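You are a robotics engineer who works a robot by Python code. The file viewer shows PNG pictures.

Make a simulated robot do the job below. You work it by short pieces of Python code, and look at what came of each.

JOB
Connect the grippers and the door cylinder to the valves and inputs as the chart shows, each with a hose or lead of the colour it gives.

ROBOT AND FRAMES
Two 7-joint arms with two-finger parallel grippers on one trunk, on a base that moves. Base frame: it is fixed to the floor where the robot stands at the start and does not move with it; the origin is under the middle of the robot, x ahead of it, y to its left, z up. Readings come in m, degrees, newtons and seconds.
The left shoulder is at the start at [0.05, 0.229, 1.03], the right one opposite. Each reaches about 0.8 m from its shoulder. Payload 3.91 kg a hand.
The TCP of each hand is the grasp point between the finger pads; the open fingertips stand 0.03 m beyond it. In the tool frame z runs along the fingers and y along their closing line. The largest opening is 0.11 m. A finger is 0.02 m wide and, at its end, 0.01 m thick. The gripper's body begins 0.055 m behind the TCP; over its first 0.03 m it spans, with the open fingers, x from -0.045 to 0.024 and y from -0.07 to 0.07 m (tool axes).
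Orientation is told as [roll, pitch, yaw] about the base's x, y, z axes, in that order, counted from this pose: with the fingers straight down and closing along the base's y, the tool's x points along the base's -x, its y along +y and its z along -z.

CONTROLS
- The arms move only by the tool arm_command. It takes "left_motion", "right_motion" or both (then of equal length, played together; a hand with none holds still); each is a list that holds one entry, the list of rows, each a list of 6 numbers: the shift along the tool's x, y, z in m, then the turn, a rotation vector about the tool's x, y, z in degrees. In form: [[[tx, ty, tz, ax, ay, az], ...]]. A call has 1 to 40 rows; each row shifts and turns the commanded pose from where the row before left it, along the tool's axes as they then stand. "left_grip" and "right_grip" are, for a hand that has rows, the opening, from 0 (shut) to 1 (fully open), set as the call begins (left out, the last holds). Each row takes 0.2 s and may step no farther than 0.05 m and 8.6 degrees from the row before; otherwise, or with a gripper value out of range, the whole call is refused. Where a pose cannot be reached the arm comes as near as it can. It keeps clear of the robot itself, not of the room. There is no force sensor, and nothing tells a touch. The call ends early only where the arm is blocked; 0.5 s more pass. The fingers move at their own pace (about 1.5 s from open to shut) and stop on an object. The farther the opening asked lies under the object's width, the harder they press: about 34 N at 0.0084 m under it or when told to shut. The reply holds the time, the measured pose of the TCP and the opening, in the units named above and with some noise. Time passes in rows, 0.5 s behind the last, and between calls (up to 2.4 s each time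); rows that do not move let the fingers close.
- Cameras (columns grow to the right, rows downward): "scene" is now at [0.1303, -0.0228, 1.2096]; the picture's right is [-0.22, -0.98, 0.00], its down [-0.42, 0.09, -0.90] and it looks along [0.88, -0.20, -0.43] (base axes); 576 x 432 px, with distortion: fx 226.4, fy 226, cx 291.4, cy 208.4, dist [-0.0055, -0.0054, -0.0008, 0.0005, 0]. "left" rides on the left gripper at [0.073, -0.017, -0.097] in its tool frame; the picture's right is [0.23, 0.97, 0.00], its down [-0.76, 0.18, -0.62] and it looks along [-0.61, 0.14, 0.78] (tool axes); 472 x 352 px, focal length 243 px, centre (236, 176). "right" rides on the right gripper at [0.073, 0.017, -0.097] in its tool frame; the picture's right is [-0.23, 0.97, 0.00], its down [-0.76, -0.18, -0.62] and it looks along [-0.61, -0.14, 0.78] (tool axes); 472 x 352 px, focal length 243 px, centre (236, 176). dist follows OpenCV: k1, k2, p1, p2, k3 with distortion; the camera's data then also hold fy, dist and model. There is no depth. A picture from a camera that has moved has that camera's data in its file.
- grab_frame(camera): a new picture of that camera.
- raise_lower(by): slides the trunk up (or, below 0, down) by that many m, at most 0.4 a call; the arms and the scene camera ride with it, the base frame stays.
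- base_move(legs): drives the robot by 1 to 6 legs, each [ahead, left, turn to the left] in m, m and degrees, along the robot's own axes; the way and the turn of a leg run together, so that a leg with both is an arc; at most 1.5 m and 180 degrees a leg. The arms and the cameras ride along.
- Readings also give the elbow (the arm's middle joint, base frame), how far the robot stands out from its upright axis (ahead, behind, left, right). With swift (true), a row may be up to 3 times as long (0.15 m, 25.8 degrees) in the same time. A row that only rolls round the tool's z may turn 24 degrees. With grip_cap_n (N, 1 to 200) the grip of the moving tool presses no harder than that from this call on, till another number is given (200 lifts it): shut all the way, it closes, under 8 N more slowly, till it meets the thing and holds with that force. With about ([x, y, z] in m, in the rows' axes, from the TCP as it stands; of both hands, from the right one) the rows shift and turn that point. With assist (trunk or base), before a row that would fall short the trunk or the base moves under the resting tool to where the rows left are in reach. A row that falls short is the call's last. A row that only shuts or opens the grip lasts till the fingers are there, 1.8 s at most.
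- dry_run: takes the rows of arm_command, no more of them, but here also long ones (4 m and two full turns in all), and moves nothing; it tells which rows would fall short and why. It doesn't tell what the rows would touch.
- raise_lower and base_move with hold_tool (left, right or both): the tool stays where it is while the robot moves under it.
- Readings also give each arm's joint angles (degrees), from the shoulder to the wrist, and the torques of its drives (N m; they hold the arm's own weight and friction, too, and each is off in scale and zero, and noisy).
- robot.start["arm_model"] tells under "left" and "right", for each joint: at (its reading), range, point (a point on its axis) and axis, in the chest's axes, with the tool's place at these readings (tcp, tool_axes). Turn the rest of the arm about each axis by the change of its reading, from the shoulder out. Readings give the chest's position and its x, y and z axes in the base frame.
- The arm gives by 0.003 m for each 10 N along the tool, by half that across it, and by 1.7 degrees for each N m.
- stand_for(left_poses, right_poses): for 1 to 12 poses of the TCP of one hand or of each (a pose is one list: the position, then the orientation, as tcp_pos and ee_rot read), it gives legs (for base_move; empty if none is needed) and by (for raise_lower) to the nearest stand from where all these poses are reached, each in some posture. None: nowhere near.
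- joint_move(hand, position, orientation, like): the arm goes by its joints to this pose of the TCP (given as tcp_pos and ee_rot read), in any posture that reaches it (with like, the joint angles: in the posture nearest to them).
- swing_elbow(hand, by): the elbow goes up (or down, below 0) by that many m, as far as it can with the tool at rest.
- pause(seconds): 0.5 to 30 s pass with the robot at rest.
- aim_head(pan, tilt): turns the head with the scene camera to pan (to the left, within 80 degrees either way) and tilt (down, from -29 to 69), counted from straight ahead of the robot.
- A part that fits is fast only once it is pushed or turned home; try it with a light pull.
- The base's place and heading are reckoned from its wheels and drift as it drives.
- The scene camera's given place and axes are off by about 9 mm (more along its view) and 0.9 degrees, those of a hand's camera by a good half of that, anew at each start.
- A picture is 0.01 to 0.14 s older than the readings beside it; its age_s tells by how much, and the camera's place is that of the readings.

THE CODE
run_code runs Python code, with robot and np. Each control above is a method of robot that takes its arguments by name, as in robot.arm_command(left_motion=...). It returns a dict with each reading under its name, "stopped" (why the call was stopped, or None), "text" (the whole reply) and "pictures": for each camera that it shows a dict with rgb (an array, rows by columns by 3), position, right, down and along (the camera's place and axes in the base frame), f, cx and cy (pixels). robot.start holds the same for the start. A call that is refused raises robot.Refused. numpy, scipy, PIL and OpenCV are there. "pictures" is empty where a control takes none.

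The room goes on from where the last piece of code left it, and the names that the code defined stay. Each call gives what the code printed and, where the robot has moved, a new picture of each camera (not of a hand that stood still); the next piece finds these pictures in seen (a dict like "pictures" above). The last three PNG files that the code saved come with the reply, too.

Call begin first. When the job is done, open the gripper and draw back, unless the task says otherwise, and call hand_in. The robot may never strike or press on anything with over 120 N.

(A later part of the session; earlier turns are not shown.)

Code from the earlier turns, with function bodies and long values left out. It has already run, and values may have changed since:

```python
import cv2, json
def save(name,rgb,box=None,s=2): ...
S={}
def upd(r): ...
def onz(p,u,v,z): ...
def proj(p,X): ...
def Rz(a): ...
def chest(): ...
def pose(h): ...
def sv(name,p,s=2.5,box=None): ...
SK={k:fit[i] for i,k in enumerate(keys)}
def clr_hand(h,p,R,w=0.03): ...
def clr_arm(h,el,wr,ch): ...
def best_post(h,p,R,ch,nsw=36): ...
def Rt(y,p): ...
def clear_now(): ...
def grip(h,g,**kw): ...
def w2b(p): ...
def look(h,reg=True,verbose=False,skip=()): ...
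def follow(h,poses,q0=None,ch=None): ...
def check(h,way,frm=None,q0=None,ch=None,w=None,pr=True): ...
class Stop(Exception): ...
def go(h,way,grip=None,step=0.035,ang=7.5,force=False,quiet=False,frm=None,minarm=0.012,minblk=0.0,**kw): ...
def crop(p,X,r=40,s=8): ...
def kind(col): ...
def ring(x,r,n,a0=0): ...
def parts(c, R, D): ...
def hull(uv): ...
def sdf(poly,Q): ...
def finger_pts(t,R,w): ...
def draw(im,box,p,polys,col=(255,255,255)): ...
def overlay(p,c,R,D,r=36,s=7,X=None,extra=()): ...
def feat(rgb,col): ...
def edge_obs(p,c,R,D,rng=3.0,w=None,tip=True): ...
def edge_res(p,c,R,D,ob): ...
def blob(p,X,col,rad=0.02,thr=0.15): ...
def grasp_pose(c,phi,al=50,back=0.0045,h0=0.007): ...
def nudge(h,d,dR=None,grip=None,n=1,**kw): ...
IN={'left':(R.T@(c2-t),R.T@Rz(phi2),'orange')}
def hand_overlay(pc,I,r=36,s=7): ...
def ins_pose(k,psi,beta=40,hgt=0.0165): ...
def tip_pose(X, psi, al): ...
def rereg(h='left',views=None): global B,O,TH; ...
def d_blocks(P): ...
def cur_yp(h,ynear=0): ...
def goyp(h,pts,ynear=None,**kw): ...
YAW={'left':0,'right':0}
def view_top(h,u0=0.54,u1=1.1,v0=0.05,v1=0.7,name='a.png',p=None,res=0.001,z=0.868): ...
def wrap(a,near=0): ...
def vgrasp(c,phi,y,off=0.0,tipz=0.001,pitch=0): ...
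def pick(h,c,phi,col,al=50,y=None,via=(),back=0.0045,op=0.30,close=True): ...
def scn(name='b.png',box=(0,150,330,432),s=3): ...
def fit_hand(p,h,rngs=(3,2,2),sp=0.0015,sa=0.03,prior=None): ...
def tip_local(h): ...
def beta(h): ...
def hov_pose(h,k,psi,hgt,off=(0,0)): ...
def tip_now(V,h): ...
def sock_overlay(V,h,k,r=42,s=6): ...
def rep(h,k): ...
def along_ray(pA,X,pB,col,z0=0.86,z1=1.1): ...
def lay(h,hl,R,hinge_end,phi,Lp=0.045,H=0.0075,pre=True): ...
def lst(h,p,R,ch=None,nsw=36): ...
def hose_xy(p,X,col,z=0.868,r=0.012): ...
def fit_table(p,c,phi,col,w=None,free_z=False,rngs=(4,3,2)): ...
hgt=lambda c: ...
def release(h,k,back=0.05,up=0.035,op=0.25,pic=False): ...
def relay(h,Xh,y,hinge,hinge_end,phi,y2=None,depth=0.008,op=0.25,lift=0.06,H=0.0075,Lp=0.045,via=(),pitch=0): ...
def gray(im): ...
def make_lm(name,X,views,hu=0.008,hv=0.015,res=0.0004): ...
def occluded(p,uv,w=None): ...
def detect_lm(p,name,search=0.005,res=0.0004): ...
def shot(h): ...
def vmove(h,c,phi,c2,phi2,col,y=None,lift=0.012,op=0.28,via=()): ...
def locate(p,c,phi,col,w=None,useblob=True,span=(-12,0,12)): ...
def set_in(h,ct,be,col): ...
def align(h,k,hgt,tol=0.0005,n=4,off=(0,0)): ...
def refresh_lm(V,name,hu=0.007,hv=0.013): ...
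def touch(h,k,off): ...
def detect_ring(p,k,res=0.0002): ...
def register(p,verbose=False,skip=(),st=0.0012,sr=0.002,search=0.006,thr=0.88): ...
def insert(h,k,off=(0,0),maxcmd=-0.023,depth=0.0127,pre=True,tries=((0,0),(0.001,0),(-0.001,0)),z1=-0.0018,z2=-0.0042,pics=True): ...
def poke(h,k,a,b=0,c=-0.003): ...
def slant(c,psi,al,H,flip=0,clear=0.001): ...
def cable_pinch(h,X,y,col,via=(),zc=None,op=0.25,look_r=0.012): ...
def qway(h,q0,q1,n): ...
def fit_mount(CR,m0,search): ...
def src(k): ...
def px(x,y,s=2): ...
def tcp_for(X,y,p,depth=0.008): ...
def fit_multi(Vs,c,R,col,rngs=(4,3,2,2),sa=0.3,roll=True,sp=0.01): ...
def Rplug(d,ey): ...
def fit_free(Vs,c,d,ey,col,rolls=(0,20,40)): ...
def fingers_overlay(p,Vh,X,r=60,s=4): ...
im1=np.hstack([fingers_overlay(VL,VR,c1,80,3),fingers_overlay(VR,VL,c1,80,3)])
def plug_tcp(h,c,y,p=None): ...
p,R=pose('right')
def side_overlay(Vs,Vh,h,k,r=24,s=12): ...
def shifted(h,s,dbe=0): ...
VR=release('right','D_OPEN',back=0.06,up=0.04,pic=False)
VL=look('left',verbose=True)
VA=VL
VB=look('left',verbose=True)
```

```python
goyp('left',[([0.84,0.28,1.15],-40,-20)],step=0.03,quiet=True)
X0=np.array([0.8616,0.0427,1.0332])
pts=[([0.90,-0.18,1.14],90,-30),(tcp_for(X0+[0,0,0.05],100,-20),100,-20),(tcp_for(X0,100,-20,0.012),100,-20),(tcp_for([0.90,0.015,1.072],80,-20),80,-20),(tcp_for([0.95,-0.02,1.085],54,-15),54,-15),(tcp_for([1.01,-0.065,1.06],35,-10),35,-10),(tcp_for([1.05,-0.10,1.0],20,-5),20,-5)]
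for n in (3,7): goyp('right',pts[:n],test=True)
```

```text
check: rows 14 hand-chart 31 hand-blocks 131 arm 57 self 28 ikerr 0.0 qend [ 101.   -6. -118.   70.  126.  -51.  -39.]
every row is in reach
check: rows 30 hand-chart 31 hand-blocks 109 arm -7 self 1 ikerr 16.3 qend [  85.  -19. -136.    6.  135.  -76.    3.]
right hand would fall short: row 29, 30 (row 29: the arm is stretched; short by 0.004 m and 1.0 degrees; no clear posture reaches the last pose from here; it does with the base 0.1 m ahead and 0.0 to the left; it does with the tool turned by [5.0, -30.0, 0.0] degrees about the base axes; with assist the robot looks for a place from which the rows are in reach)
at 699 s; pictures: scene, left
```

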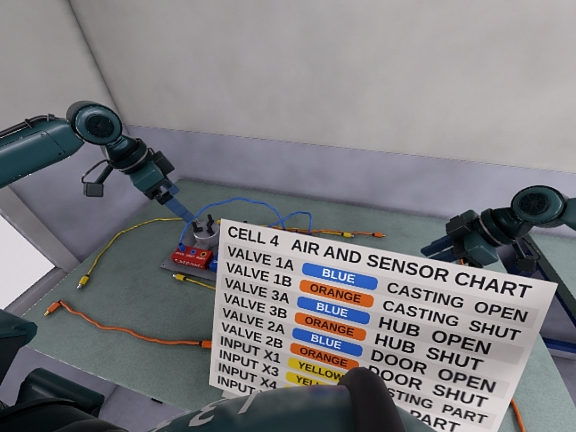

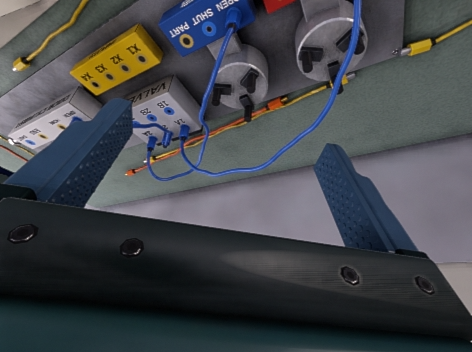

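```python
pts=[([0.90,-0.18,1.14],90,-30),(tcp_for(X0+[0,0,0.05],100,-22),100,-22),(tcp_for(X0,100,-22,0.012),100,-22),(tcp_for([0.90,0.015,1.072],85,-25),85,-25),(tcp_for([0.95,-0.02,1.085],70,-28),70,-28),(tcp_for([1.01,-0.065,1.06],60,-32),60,-32),(tcp_for([1.05,-0.10,1.005],55,-35),55,-35)]
goyp('right',pts,test=True)
goyp('right',pts[:2],grip=0.35);clear_now()
VR=look('right',verbose=True);im=VR['rgb'].copy()
for X in [X0,[0.8683,-0.0072,1.0225],[0.8548,0.0621,1.034]]:
    u,v=proj(VR,X);cv2.circle(im,(int(u),int(v)),3,(255,0,0),1)
save('a.png',im[::-1,::-1],None,2)
```

```text
check: rows 28 hand-chart 32 hand-blocks 118 arm 27 self 31 ikerr 0.0 qend [  94.   10. -123.   57.  127.  -33.  -25.]
every row is in reach
right at [0.863 0.033 1.105] err [-0.4 -1.9  1.8] deg 0.4 w 0.0388 q [ 106   -2 -114   73  128  -54  -38] clr h 33 150 a 80
left: hand-chart 144 hand-blocks 189 arm 202 self 208 el [0.52 0.43 1.28] | right: hand-chart 32 hand-blocks 184 arm 82 self 35 el [ 0.75 -0.3   1.37] | 
reg H_PART:0.13 X1:0.03 1B:0.08 LC_SHUT:0.14 LC_PART:0.14 LH_OPEN:0.18 LH_PART:0.47 L1B:0.66 dt mm [ 0.8 -0.9  0.3] dr [-0.02 -0.02  0.01]
at 702 s; pictures: scene, right, a.png
```

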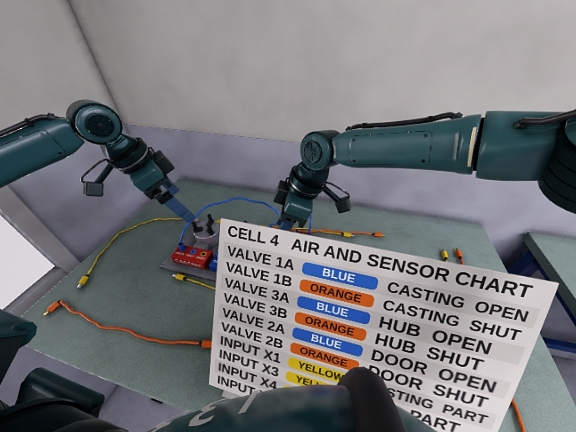

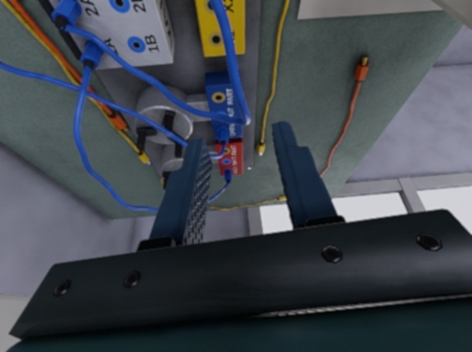

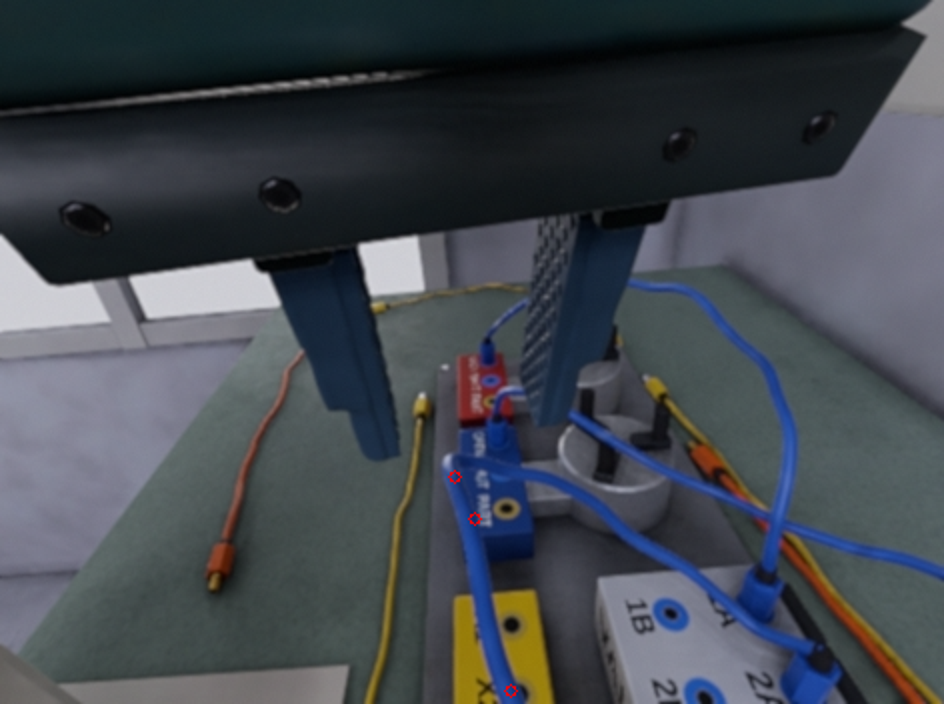

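```python
goyp('right',[(pts[2][0]+[-0.001,0,0],100,-22)],step=0.015,quiet=True);w=grip('right',0);print(w)
if 0.003<w<0.008:
    goyp('right',pts[3:],step=0.012,ang=5);clear_now()
goyp('left',[([0.84,0.20,1.15],-45,-20)],step=0.03,quiet=True)
VL=look('left',verbose=True);sv('a.png',VL,2);scn('b.png',(200,130,460,280),4);
```

```text
0.0051
right at [ 1.042 -0.111  1.023] err [-0.3 -1.1 -0. ] deg 0.2 w 0.0051 q [  94   10 -122   57  127  -33  -25] clr h 39 119 a 28
left: hand-chart 144 hand-blocks 189 arm 203 self 210 el [0.51 0.44 1.28] | right: hand-chart 172 hand-blocks 122 arm 26 self 74 el [ 0.76 -0.37  1.29] | 
reg H_PART:0.07 X1:0.06 X2:0.01 X3:0.01 X4:0.04 1B:0.02 2B:0.05 3B:0.06 LX1:0.08 LX2:0.10 LX3:0.11 LX4:0.05 L1A:0.09 L2A:0.18 L3A:0.14 L1B:0.09 L2B:0.13 L3B:0.21 dt mm [ 0.8  0.4 -0. ] dr [-0.01 -0.01 -0.06]
at 711 s; pictures: scene, right, left, a.png, b.png
```

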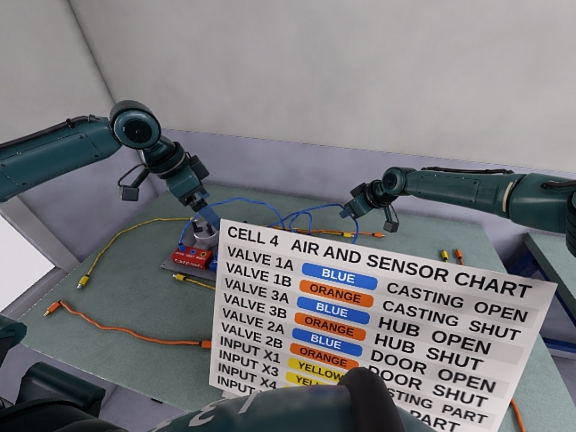

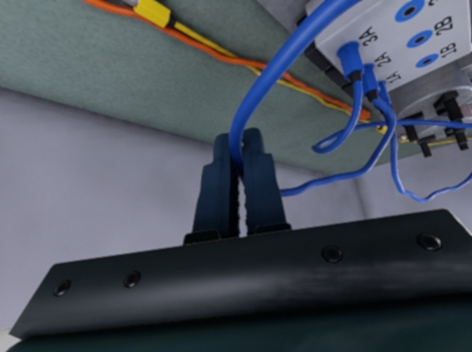

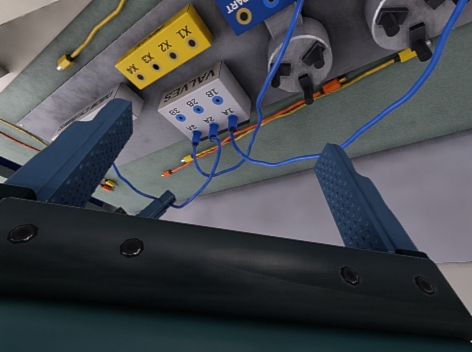

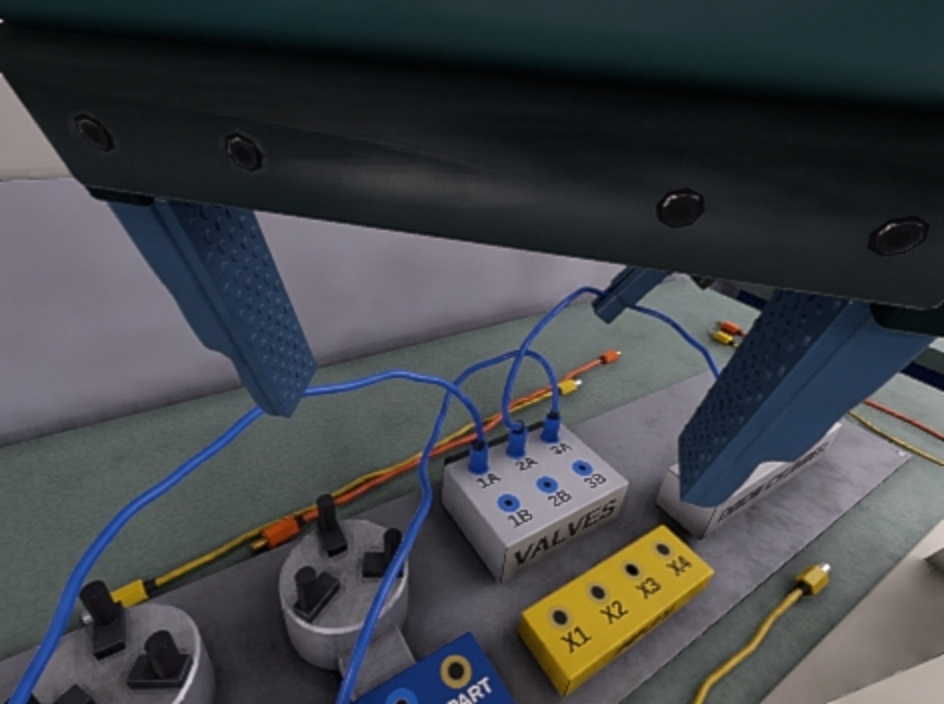

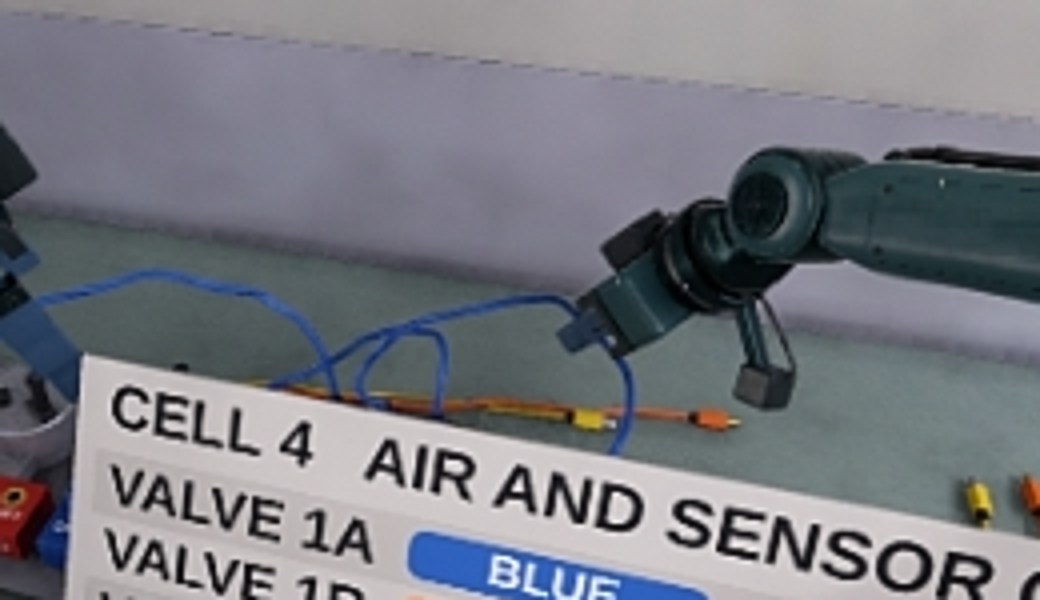

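```python
goyp('right',[(tcp_for([1.066,-0.085,0.985],60,-35),60,-35)],step=0.012,ang=5);clear_now()
grip('right',0.5);upd(robot.pause(seconds=1.0))
VL=look('left');im1=VL['rgb'][::-1,::-1]
p,R=pose('right');goyp('right',[(p+[-0.005,-0.02,0.08],60,-35)],step=0.02)
upd(robot.pause(seconds=1.5))
VL=look('left');save('a.png',np.hstack([im1,VL['rgb'][::-1,::-1]]),None,1.5);scn('b.png',(200,130,460,280),4);
```

```text
Traceback (most recent call last):
  File "code143", line 2, in <module>
    goyp('right',[(tcp_for([1.066,-0.085,0.985],60,-35),60,-35)],step=0.012,ang=5);clear_now()
    ~~~~^^^^^^^^^^^^^^^^^^^^^^^^^^^^^^^^^^^^^^^^^^^^^^^^^^^^^^^^^^^^^^^^^^^^^^^^^^
  File "code34", line 16, in goyp
    try: return go(h,way,**kw)
                ~~^^^^^^^^^^^^
  File "code24", line 6, in go
    if not force and(hc[0]<0.008 or hc[1]<minblk or ac[0]<minarm): raise Stop('clearance hand %s arm %s'%(hc,ac))
                                                                   ^^^^^^^^^^^^^^^^^^^^^^^^^^^^^^^^^^^^^^^^^^^^^^
Stop: clearance hand [0.1985 0.096 ] arm [-0.0145  0.0571]
at 711 s; pictures: none, as the robot has not moved
```

```python
grip('right',0.5);upd(robot.pause(seconds=1.0))
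VL=look('left');im1=VL['rgb'][::-1,::-1]
p,R=pose('right');goyp('right',[(p+[0,-0.02,0.09],55,-35)],step=0.02)
upd(robot.pause(seconds=1.5))
VL=look('left');save('a.png',np.hstack([im1,VL['rgb'][::-1,::-1]]),None,1.5);scn('b.png',(200,130,460,280),4);
```

```text
right at [ 1.041 -0.131  1.114] err [-1.7 -0.2  0.4] deg 0.2 w 0.0553 q [ 104   16 -120   64  128  -40  -22] clr h 169 144 a 47
at 716 s; pictures: scene, right, a.png, b.png
```

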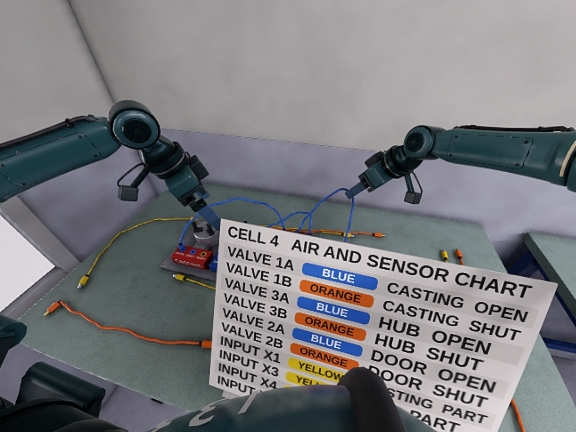

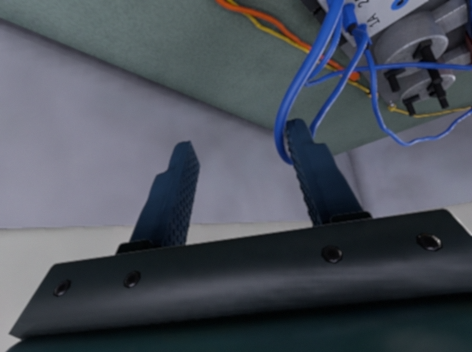

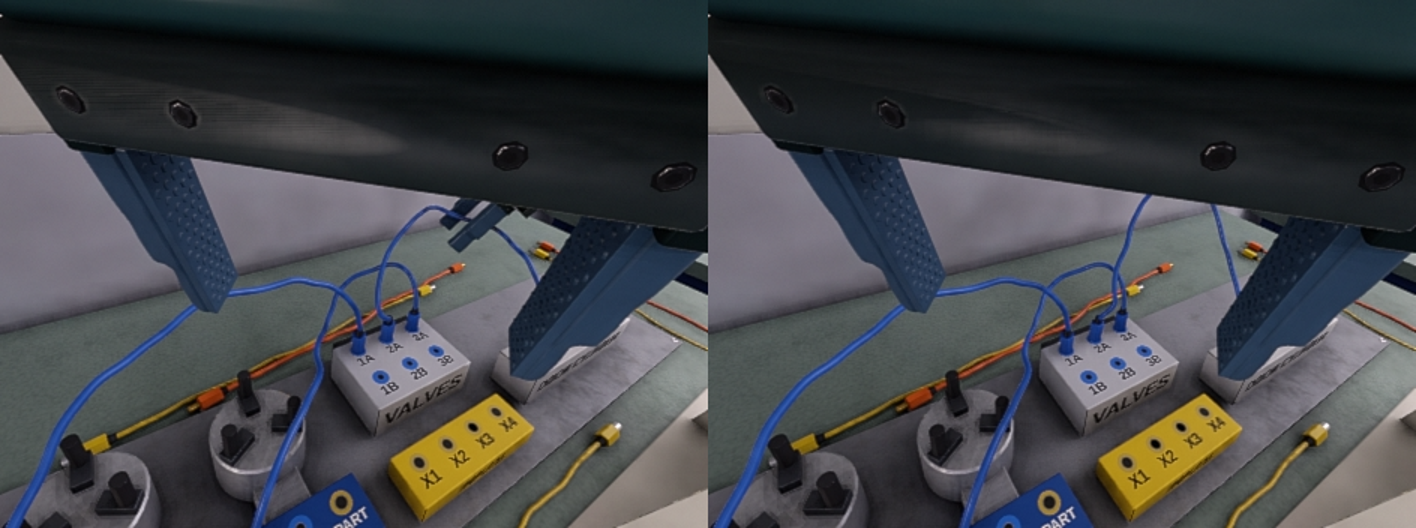

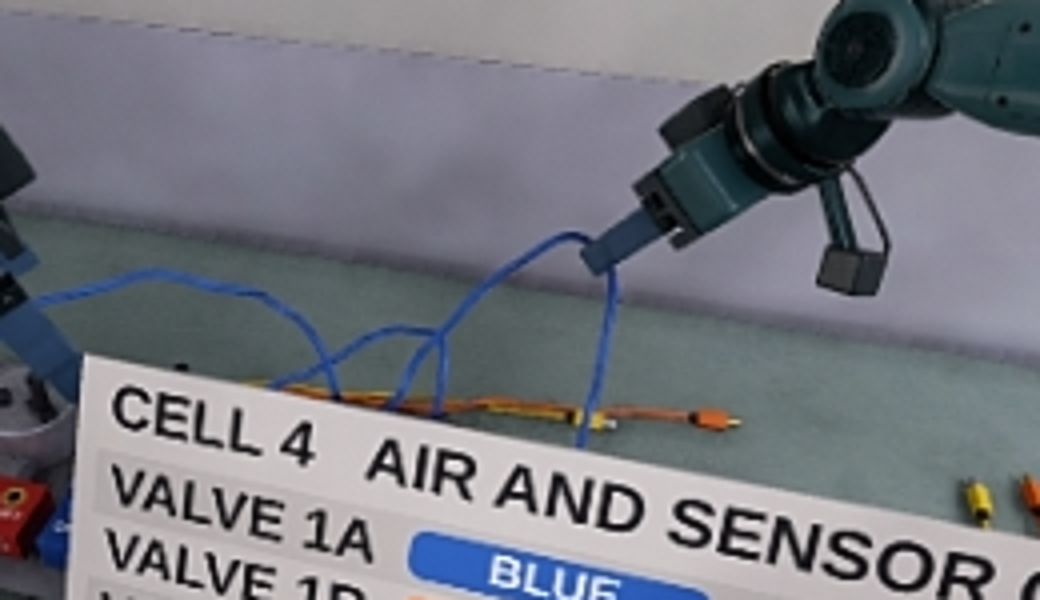

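```python
p,R=pose('right')
goyp('right',[(p+[0,0,-0.035],55,-35),(p+[0,0,-0.03]-0.045*Rz(55)[:,0],55,-30)],step=0.012)
upd(robot.pause(seconds=1.5))
VL=look('left');sv('a.png',VL,1.5);scn('b.png',(200,130,460,280),4);
```

```text
right at [ 1.015 -0.168  1.083] err [-1.8 -2.1 -1.4] deg 0.6 w 0.0547 q [ 106   20 -126   72  125  -38  -19] clr h 146 173 a 63
at 720 s; pictures: scene, right, a.png, b.png
```

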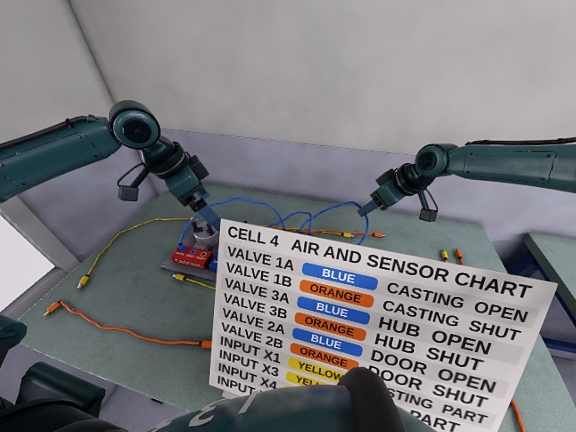

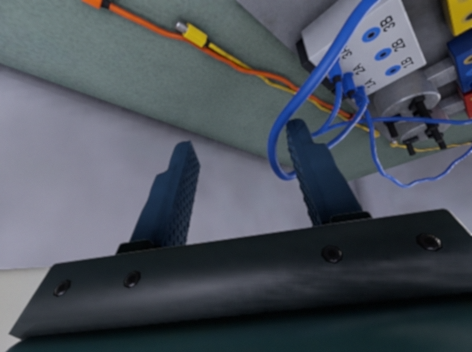

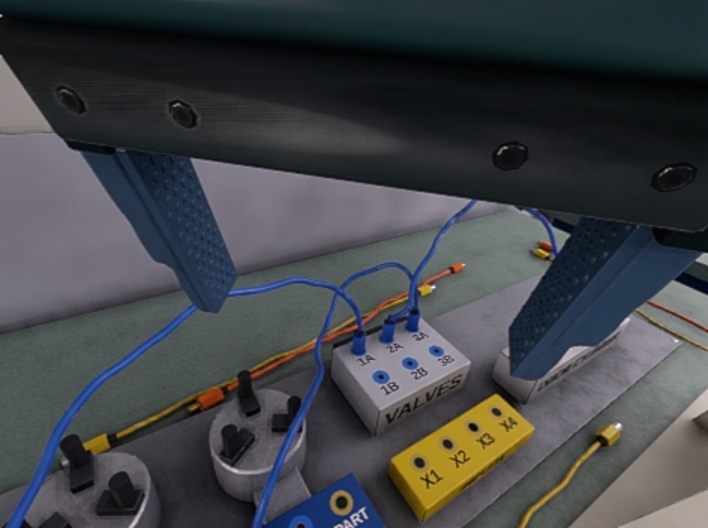

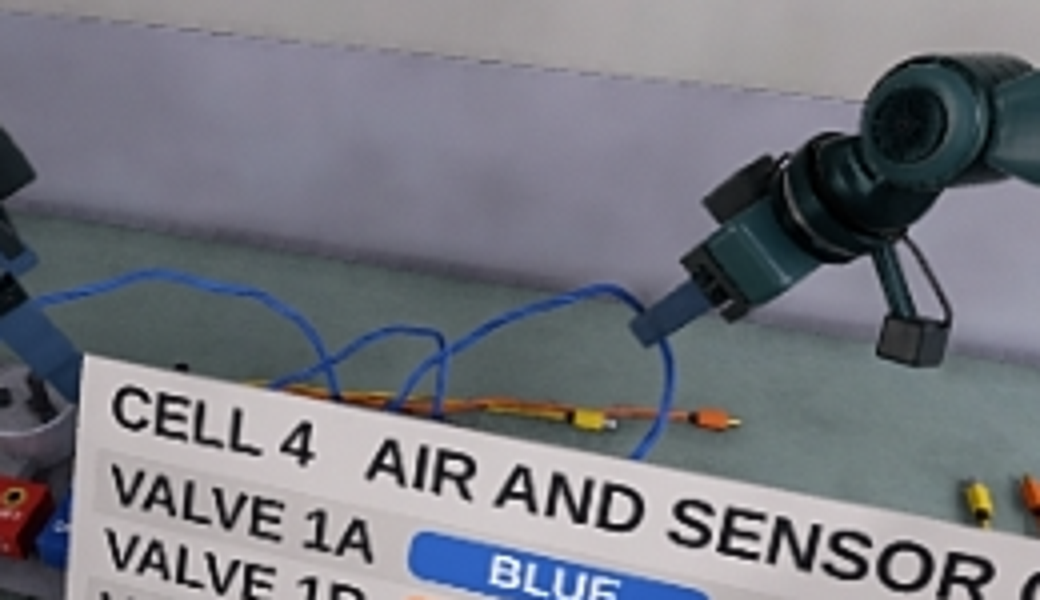

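```python
goyp('right',[([0.975,-0.09,1.12],55,-15),([0.94,-0.04,1.14],60,-10),([0.92,-0.02,1.165],65,-10)],step=0.012)
upd(robot.pause(seconds=1.5))
VL=look('left');sv('a.png',VL,1.5);scn('b.png',(200,130,460,280),4);
```

```text
right at [ 0.921 -0.022  1.167] err [ 1.5 -1.6  2. ] deg 0.2 w 0.0547 q [ 115   -4 -118   64  128  -68   -8] clr h 90 176 a 93
at 725 s; pictures: scene, right, a.png, b.png
```

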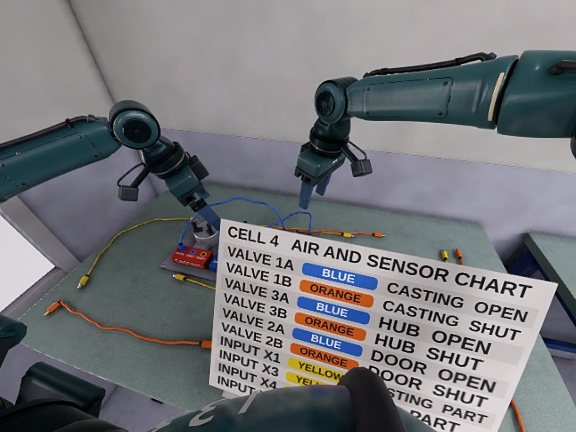

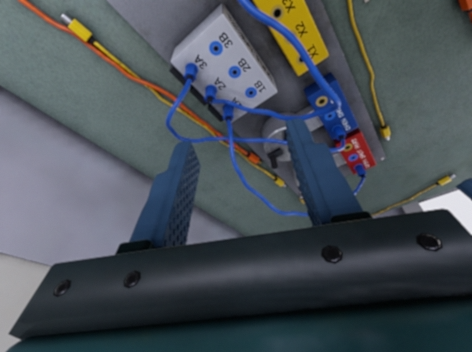

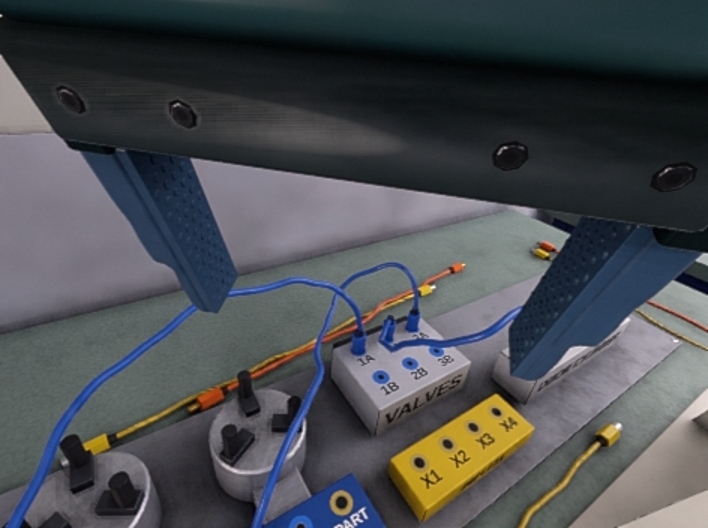

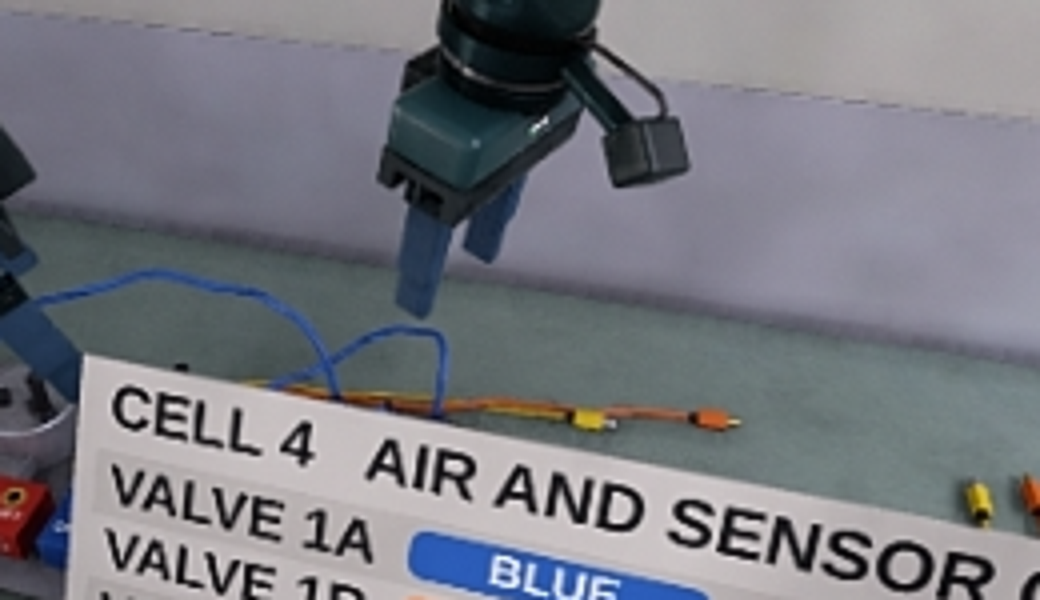

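```python
ch=chest()
for psi in (55,70,88,110,130,148,160):
    t,R=hov_pose('right','D_OPEN',psi,-0.0127);b=best_post('right',t,R,ch)
    print(psi,None if b is None else (np.round(b[1:4],3),np.round(b[4])),np.round(clr_hand('right',t,R),3))
b=beta('right')
t1,R1=hov_pose('right','D_OPEN',148,-0.0127)
way=[([0.95,-0.14,1.16],90,-20),(t1-0.05*Rz(148)[:,0]+[0,0,0.06],148,-b),(t1,148,-b)]+[(hov_pose('right','D_OPEN',p,-0.0127)[0],p,-b) for p in (128,108,88)]
goyp('right',way,test=True)
```

```text
55 (array([ 0.004,  0.118, 37.346]), array([  78.,   29., -110.,   96.,   57.,  -32.,   29.])) [0.028 0.022]
70 (array([ 0.027,  0.119, 48.375]), array([ 72.,  31., -99.,  90.,  81., -36., -12.])) [0.051 0.022]
88 (array([ 0.036,  0.11 , 50.901]), array([ 65.,  28., -87.,  79.,  98., -49., -48.])) [0.087 0.022]
110 (array([ 0.018,  0.089, 42.655]), array([ 67.,  20., -86.,  62., 110., -65., -79.])) [0.108 0.022]
130 (array([-0.015,  0.047,  4.695]), array([  87.,   -0., -142.,   42.,   -8.,   69.,   60.])) [0.129 0.022]
148 None [0.143 0.022]
160 None [0.155 0.022]
check: rows 29 hand-chart 87 hand-blocks 22 arm -63 self 2 ikerr 86.7 qend [  69.  -10. -105.    2.  141.  -83.  -94.]
right hand would fall short: row 13, 14 (row 13: the arm is stretched; short by 0.008 m and 3.0 degrees; another posture of the arm reaches the last pose; with assist the robot looks for a place from which the rows are in reach)
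at 725 s; pictures: scene
```

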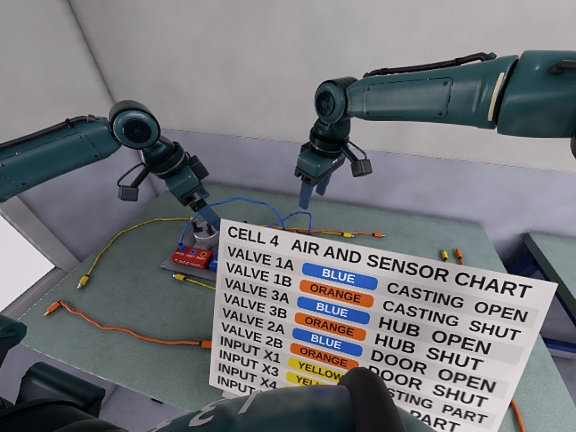

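```python
b=beta('right')
def at_sock(h,k,psi,b=None,dz=0.0,back=0.0):
    b=beta(h) if b is None else b
    R=Rt(psi,-b);c=SK[k]+[0,0,0.0122+dz]
    return (c-R@np.array([-0.0015,0,0.0275])-back*Rz(psi)[:,0],psi,-b)
b=33
way=[([0.93,-0.16,1.16],88,-25),at_sock('right','D_OPEN',88,b,0.05,0.06),at_sock('right','D_OPEN',88,b,0.004,0.025)]
goyp('right',way,test=True)
goyp('right',way,grip=0.25,step=0.025);clear_now()
VR=look('right',verbose=True);sv('a.png',VR,2)
for p in (108,68):
    goyp('right',[at_sock('right','D_OPEN',p,b,0.002)],test=True)
```

```text
check: rows 11 hand-chart 65 hand-blocks 27 arm 29 self 52 ikerr 0.1 qend [  86.   27. -117.   82.  120.  -36.  -53.]
every row is in reach
right at [ 0.903 -0.139  0.95 ] err [ 0.5  1.9 -2.3] deg 0.3 w 0.0277 q [  86   26 -117   82  120  -36  -53] clr h 65 27 a 29
left: hand-chart 79 hand-blocks 191 arm 159 self 202 el [0.56 0.42 1.28] | right: hand-chart 79 hand-blocks 25 arm 32 self 115 el [ 0.74 -0.45  1.26] | 
reg D_HOME:0.08 LD_HOME:0.30 dt mm [ 1.5 -1.1  0.7] dr [-0.    0.    0.01]
check: rows 4 hand-chart 85 hand-blocks 25 arm 11 self 92 ikerr 0.0 qend [  81.   19. -109.   66.  126.  -54.  -77.]
every row is in reach
check: rows 4 hand-chart 50 hand-blocks 25 arm 12 self 90 ikerr 0.1 qend [  99.   16. -137.   90.  108.  -13.   -9.]
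every row is in reach
at 729 s; pictures: scene, right, a.png
```

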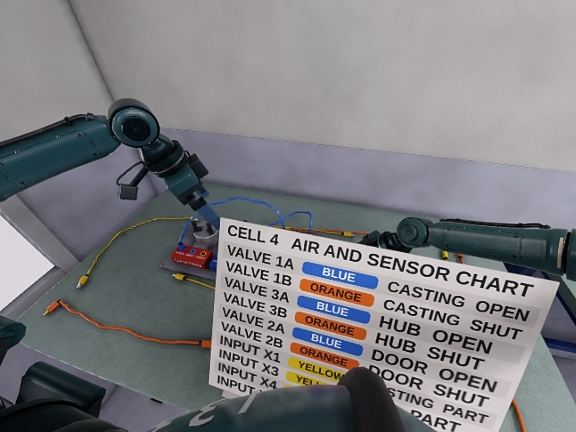

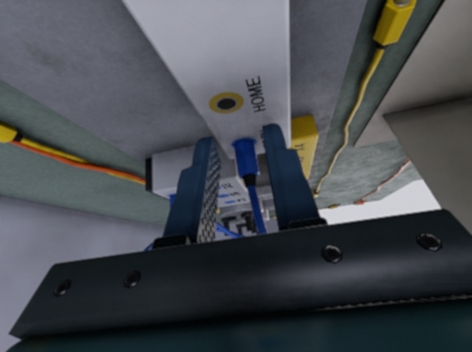

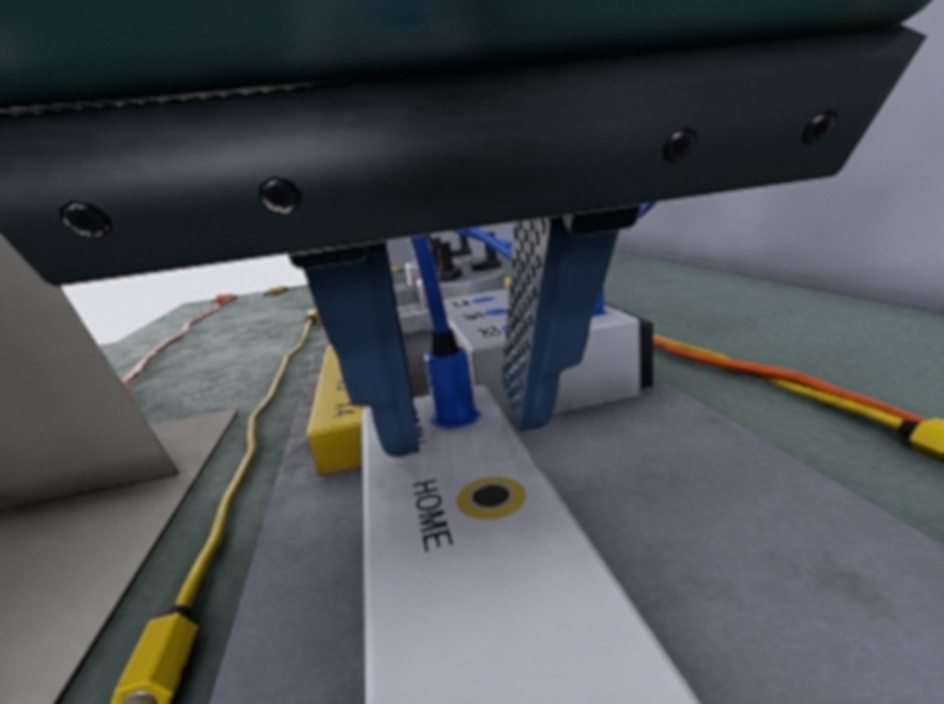

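```python
def turn_about(h,X,deg,n=None,**kw):
    V=look(h);t=V['tool'][0];p,R=pose(h);X=np.array(X)+(p-t);n=n or max(2,int(np.ceil(abs(deg)/4)))
    way=[(X+Rz(a)@(p-X),Rz(a)@R) for a in np.linspace(0,deg,n+1)[1:]]
    try: return go(h,way,quiet=True,minarm=0.008,**kw)
    finally: YAW[h]=cur_yp(h,YAW[h]+deg)[0]
t,y,q=at_sock('right','D_OPEN',88,b,0.001)
nudge('right',t-VR['tool'][0],n=3);VR=look('right',verbose=True);print(np.round((VR['tool'][0]-t)*1e3,1))
A0=look('left')['rgb'][::-1,::-1]
print(grip('right',0,grip_cap_n=5));upd(robot.pause(seconds=0.5));print(S['right_gripper_width'],S['right_joint torques'])
B0=look('right')['rgb'][::-1,::-1]
turn_about('right',SK['D_OPEN'],-14);print(S['right_gripper_width'],S['right_joint torques']);clear_now()
A1=look('left')['rgb'][::-1,::-1];B1=look('right')['rgb'][::-1,::-1]
save('a.png',np.hstack([A0[170:300,220:400],A1[170:300,220:400]]),None,3.5);save('b.png',np.hstack([B0[100:260,170:310],B1[100:260,170:310]]),None,4)
```

```text
reg D_HOME:0.00 dt mm [ 0.9 -1.   0.5] dr [-0. -0.  0.]
[ 0.6 -0.8  1.1]
0.0135
0.0135 [15.29, -0.06, 5.06, -0.29, 0.14, 0.44, 0.15]
0.0135 [15.41, -0.24, 5.4, -0.47, -0.09, 1.06, 0.09]
left: hand-chart 79 hand-blocks 192 arm 160 self 201 el [0.56 0.42 1.28] | right: hand-chart 61 hand-blocks 26 arm 12 self 101 el [ 0.74 -0.43  1.29] |
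at 733 s; pictures: scene, right, a.png, b.png
```

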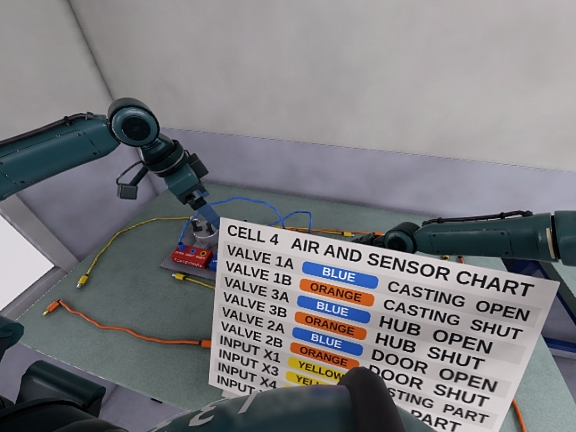

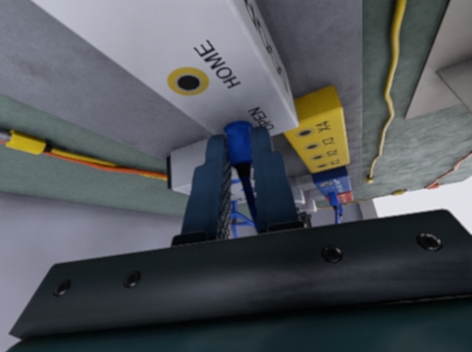

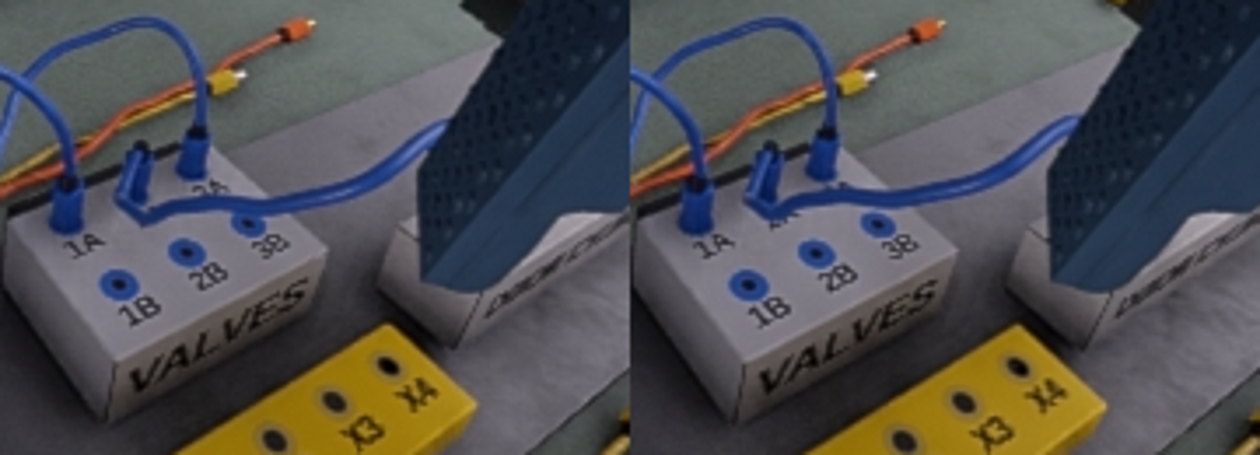

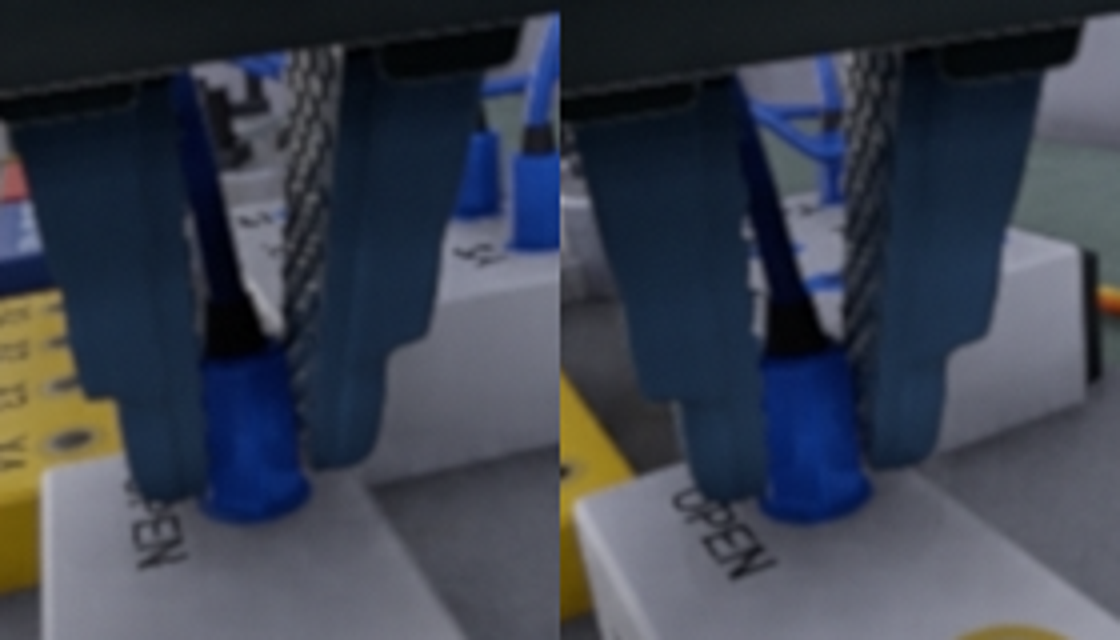

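```python
grip('right',0.25)
ch=chest()
for b in (25,15):
  for psi in (44,60,74,104,134,150):
    t,y,q=at_sock('right','D_OPEN',psi,b,0.001);R=Rt(y,q);bb=best_post('right',t,R,ch)
    print(b,psi,None if bb is None else (np.round(bb[1:4],3),np.round(bb[4])),np.round(clr_hand('right',t,R),3))
  goyp('right',[at_sock('right','D_OPEN',p,b,0.002) for p in (88,104,120,134)],test=True)
```

```text
25 44 (array([0.005, 0.064, 5.993]), array([ 104.,    7., -141.,   93.,   76.,  -22.,   55.])) [0.048 0.026]
25 60 (array([ 0.016,  0.081, 12.592]), array([  99.,   13., -134.,   90.,   94.,  -24.,   15.])) [0.047 0.026]
25 74 (array([ 0.024,  0.081, 12.168]), array([  98.,   13., -135.,   85.,  118.,  -25.,  -22.])) [0.067 0.026]
25 104 (array([ 0.025,  0.073, 13.258]), array([  95.,   10., -134.,   71.,  144.,  -41.,  -75.])) [0.108 0.026]
25 134 (array([0.01 , 0.046, 7.26 ]), array([  93.,   -0., -140.,   52.,  -23.,   61.,   69.])) [0.129 0.026]
25 150 (array([-0.001,  0.027,  0.033]), array([  90.,   -8., -147.,   40.,  163.,  -71., -128.])) [0.135 0.026]
check: rows 14 hand-chart 69 hand-blocks 27 arm -25 self 63 ikerr 0.0 qend [  82.    8. -110.   52.  123.  -70.  -99.]
every row is in reach
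15 44 (array([0.026, 0.056, 8.767]), array([ 103.,    4., -138.,   85.,  103.,  -32.,   30.])) [0.065 0.028]
15 60 (array([ 0.024,  0.07 , 15.999]), array([  98.,    9., -131.,   83.,  103.,  -37.,    7.])) [0.063 0.028]
15 74 (array([ 0.027,  0.07 , 15.702]), array([  98.,    9., -131.,   80.,  112.,  -38.,  -15.])) [0.076 0.028]
15 104 (array([ 0.027,  0.065, 16.209]), array([  96.,    7., -131.,   71.,  127.,  -46.,  -59.])) [0.115 0.028]
15 134 (array([0.027, 0.045, 9.216]), array([  96.,   -1., -138.,   60.,  143.,  -55.,  -98.])) [0.127 0.028]
15 150 (array([ 0.017,  0.039, 10.398]), array([  94.,   -3., -137.,   54.,  142.,  -62., -114.])) [0.129 0.028]
check: rows 14 hand-chart 70 hand-blocks 27 arm -8 self 62 ikerr 0.0 qend [  87.    6. -117.   60.  118.  -64.  -89.]
every row is in reach
at 734 s; pictures: scene, right
```

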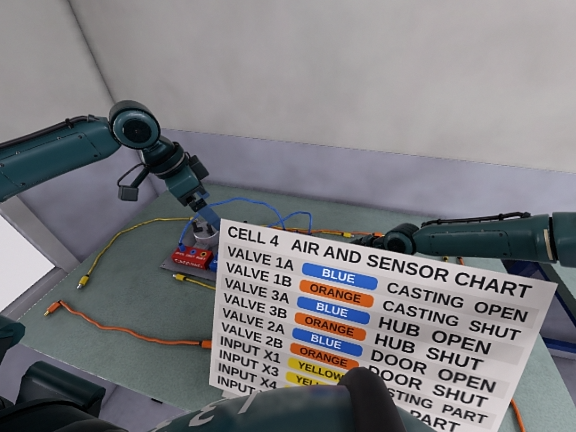

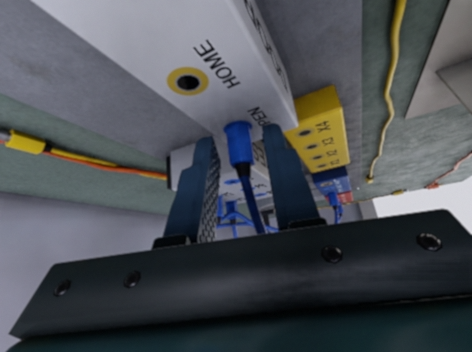

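```python
b=33
def stroke(h,k,p0,p1,b=33,cap=5):
    goyp(h,[at_sock(h,k,p,b,0.0015) for p in np.linspace(cur_yp(h,YAW[h])[0],p0,5)[1:]],quiet=True,minarm=0.008)
    V=look(h);t=at_sock(h,k,p0,b,0.001)[0];e=t-V['tool'][0]
    if np.linalg.norm(e)>0.0008: nudge(h,e)
    w=grip(h,0,grip_cap_n=cap);a=clr_arm(h,w2b(S[h+'_elbow']),pose(h)[0]-0.19*pose(h)[1][:,2],chest())[0]
    turn_about(h,SK[k],p1-p0);w2=S[h+'_gripper_width'];a2=clr_arm(h,w2b(S[h+'_elbow']),pose(h)[0]-0.19*pose(h)[1][:,2],chest())[0]
    print('stroke',np.round(e*1e3,1),w,w2,'arm clr %.0f %.0f'%(a*1e3,a2*1e3),S[h+'_joint torques']);grip(h,0.24)
ims=[]
for i in range(2):
    stroke('right','D_OPEN',104,78);ims.append(look('left')['rgb'][::-1,::-1][120:300,200:400])
save('a.png',np.hstack(ims),None,3)
```

```text
stroke [-1.2  1.4  0.1] 0.0158 0.0151 arm clr 17 15 [14.39, 0.45, 4.79, -0.03, -0.05, 0.54, 0.17]
stroke [-2.6 -0.2 -2.9] 0.0154 0.0154 arm clr 15 16 [14.12, -0.52, 4.05, 0.79, 0.25, -0.09, 0.2]
at 746 s; pictures: scene, right, a.png
```

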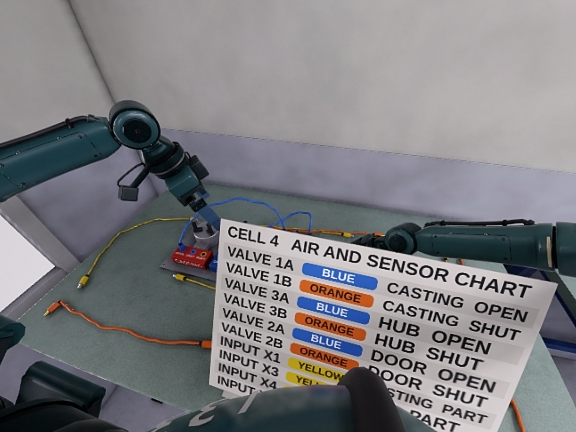

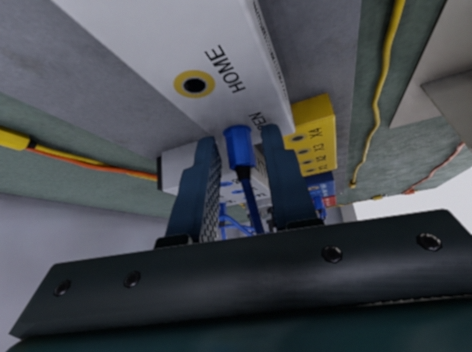

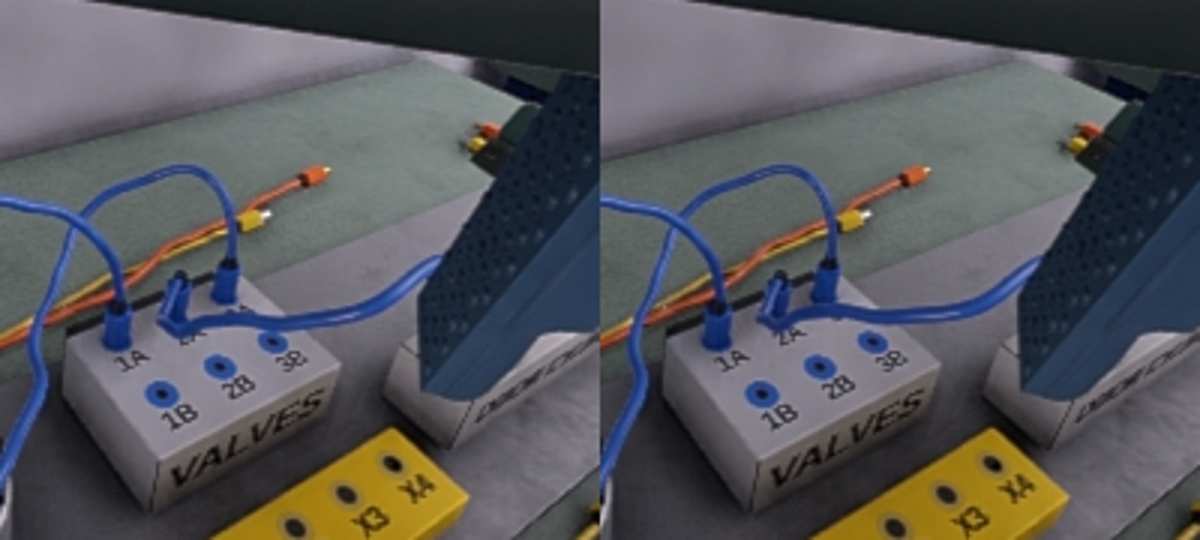

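```python
ims=[]
for i in range(3):
    stroke('right','D_OPEN',104,78,cap=10);ims.append(look('left')['rgb'][::-1,::-1][120:300,200:400])
save('a.png',np.hstack(ims),None,2.4);VR=look('right');sv('b.png',VR,2)
```

```text
stroke [-1.3 -0.1 -2. ] 0.0138 0.0137 arm clr 16 14 [14.18, -0.08, 4.94, -0.35, 0.15, 0.38, 0.18]
stroke [-1.1  0.4  0.6] 0.0156 0.0155 arm clr 17 13 [14.06, 0.67, 4.63, 0.6, 0.24, 0.05, 0.12]
stroke [-2.3  0.2 -0.5] 0.0143 0.0143 arm clr 18 15 [13.83, 0.44, 3.77, 0.09, 0.07, 0.1, 0.12]
at 763 s; pictures: scene, a.png, b.png
```

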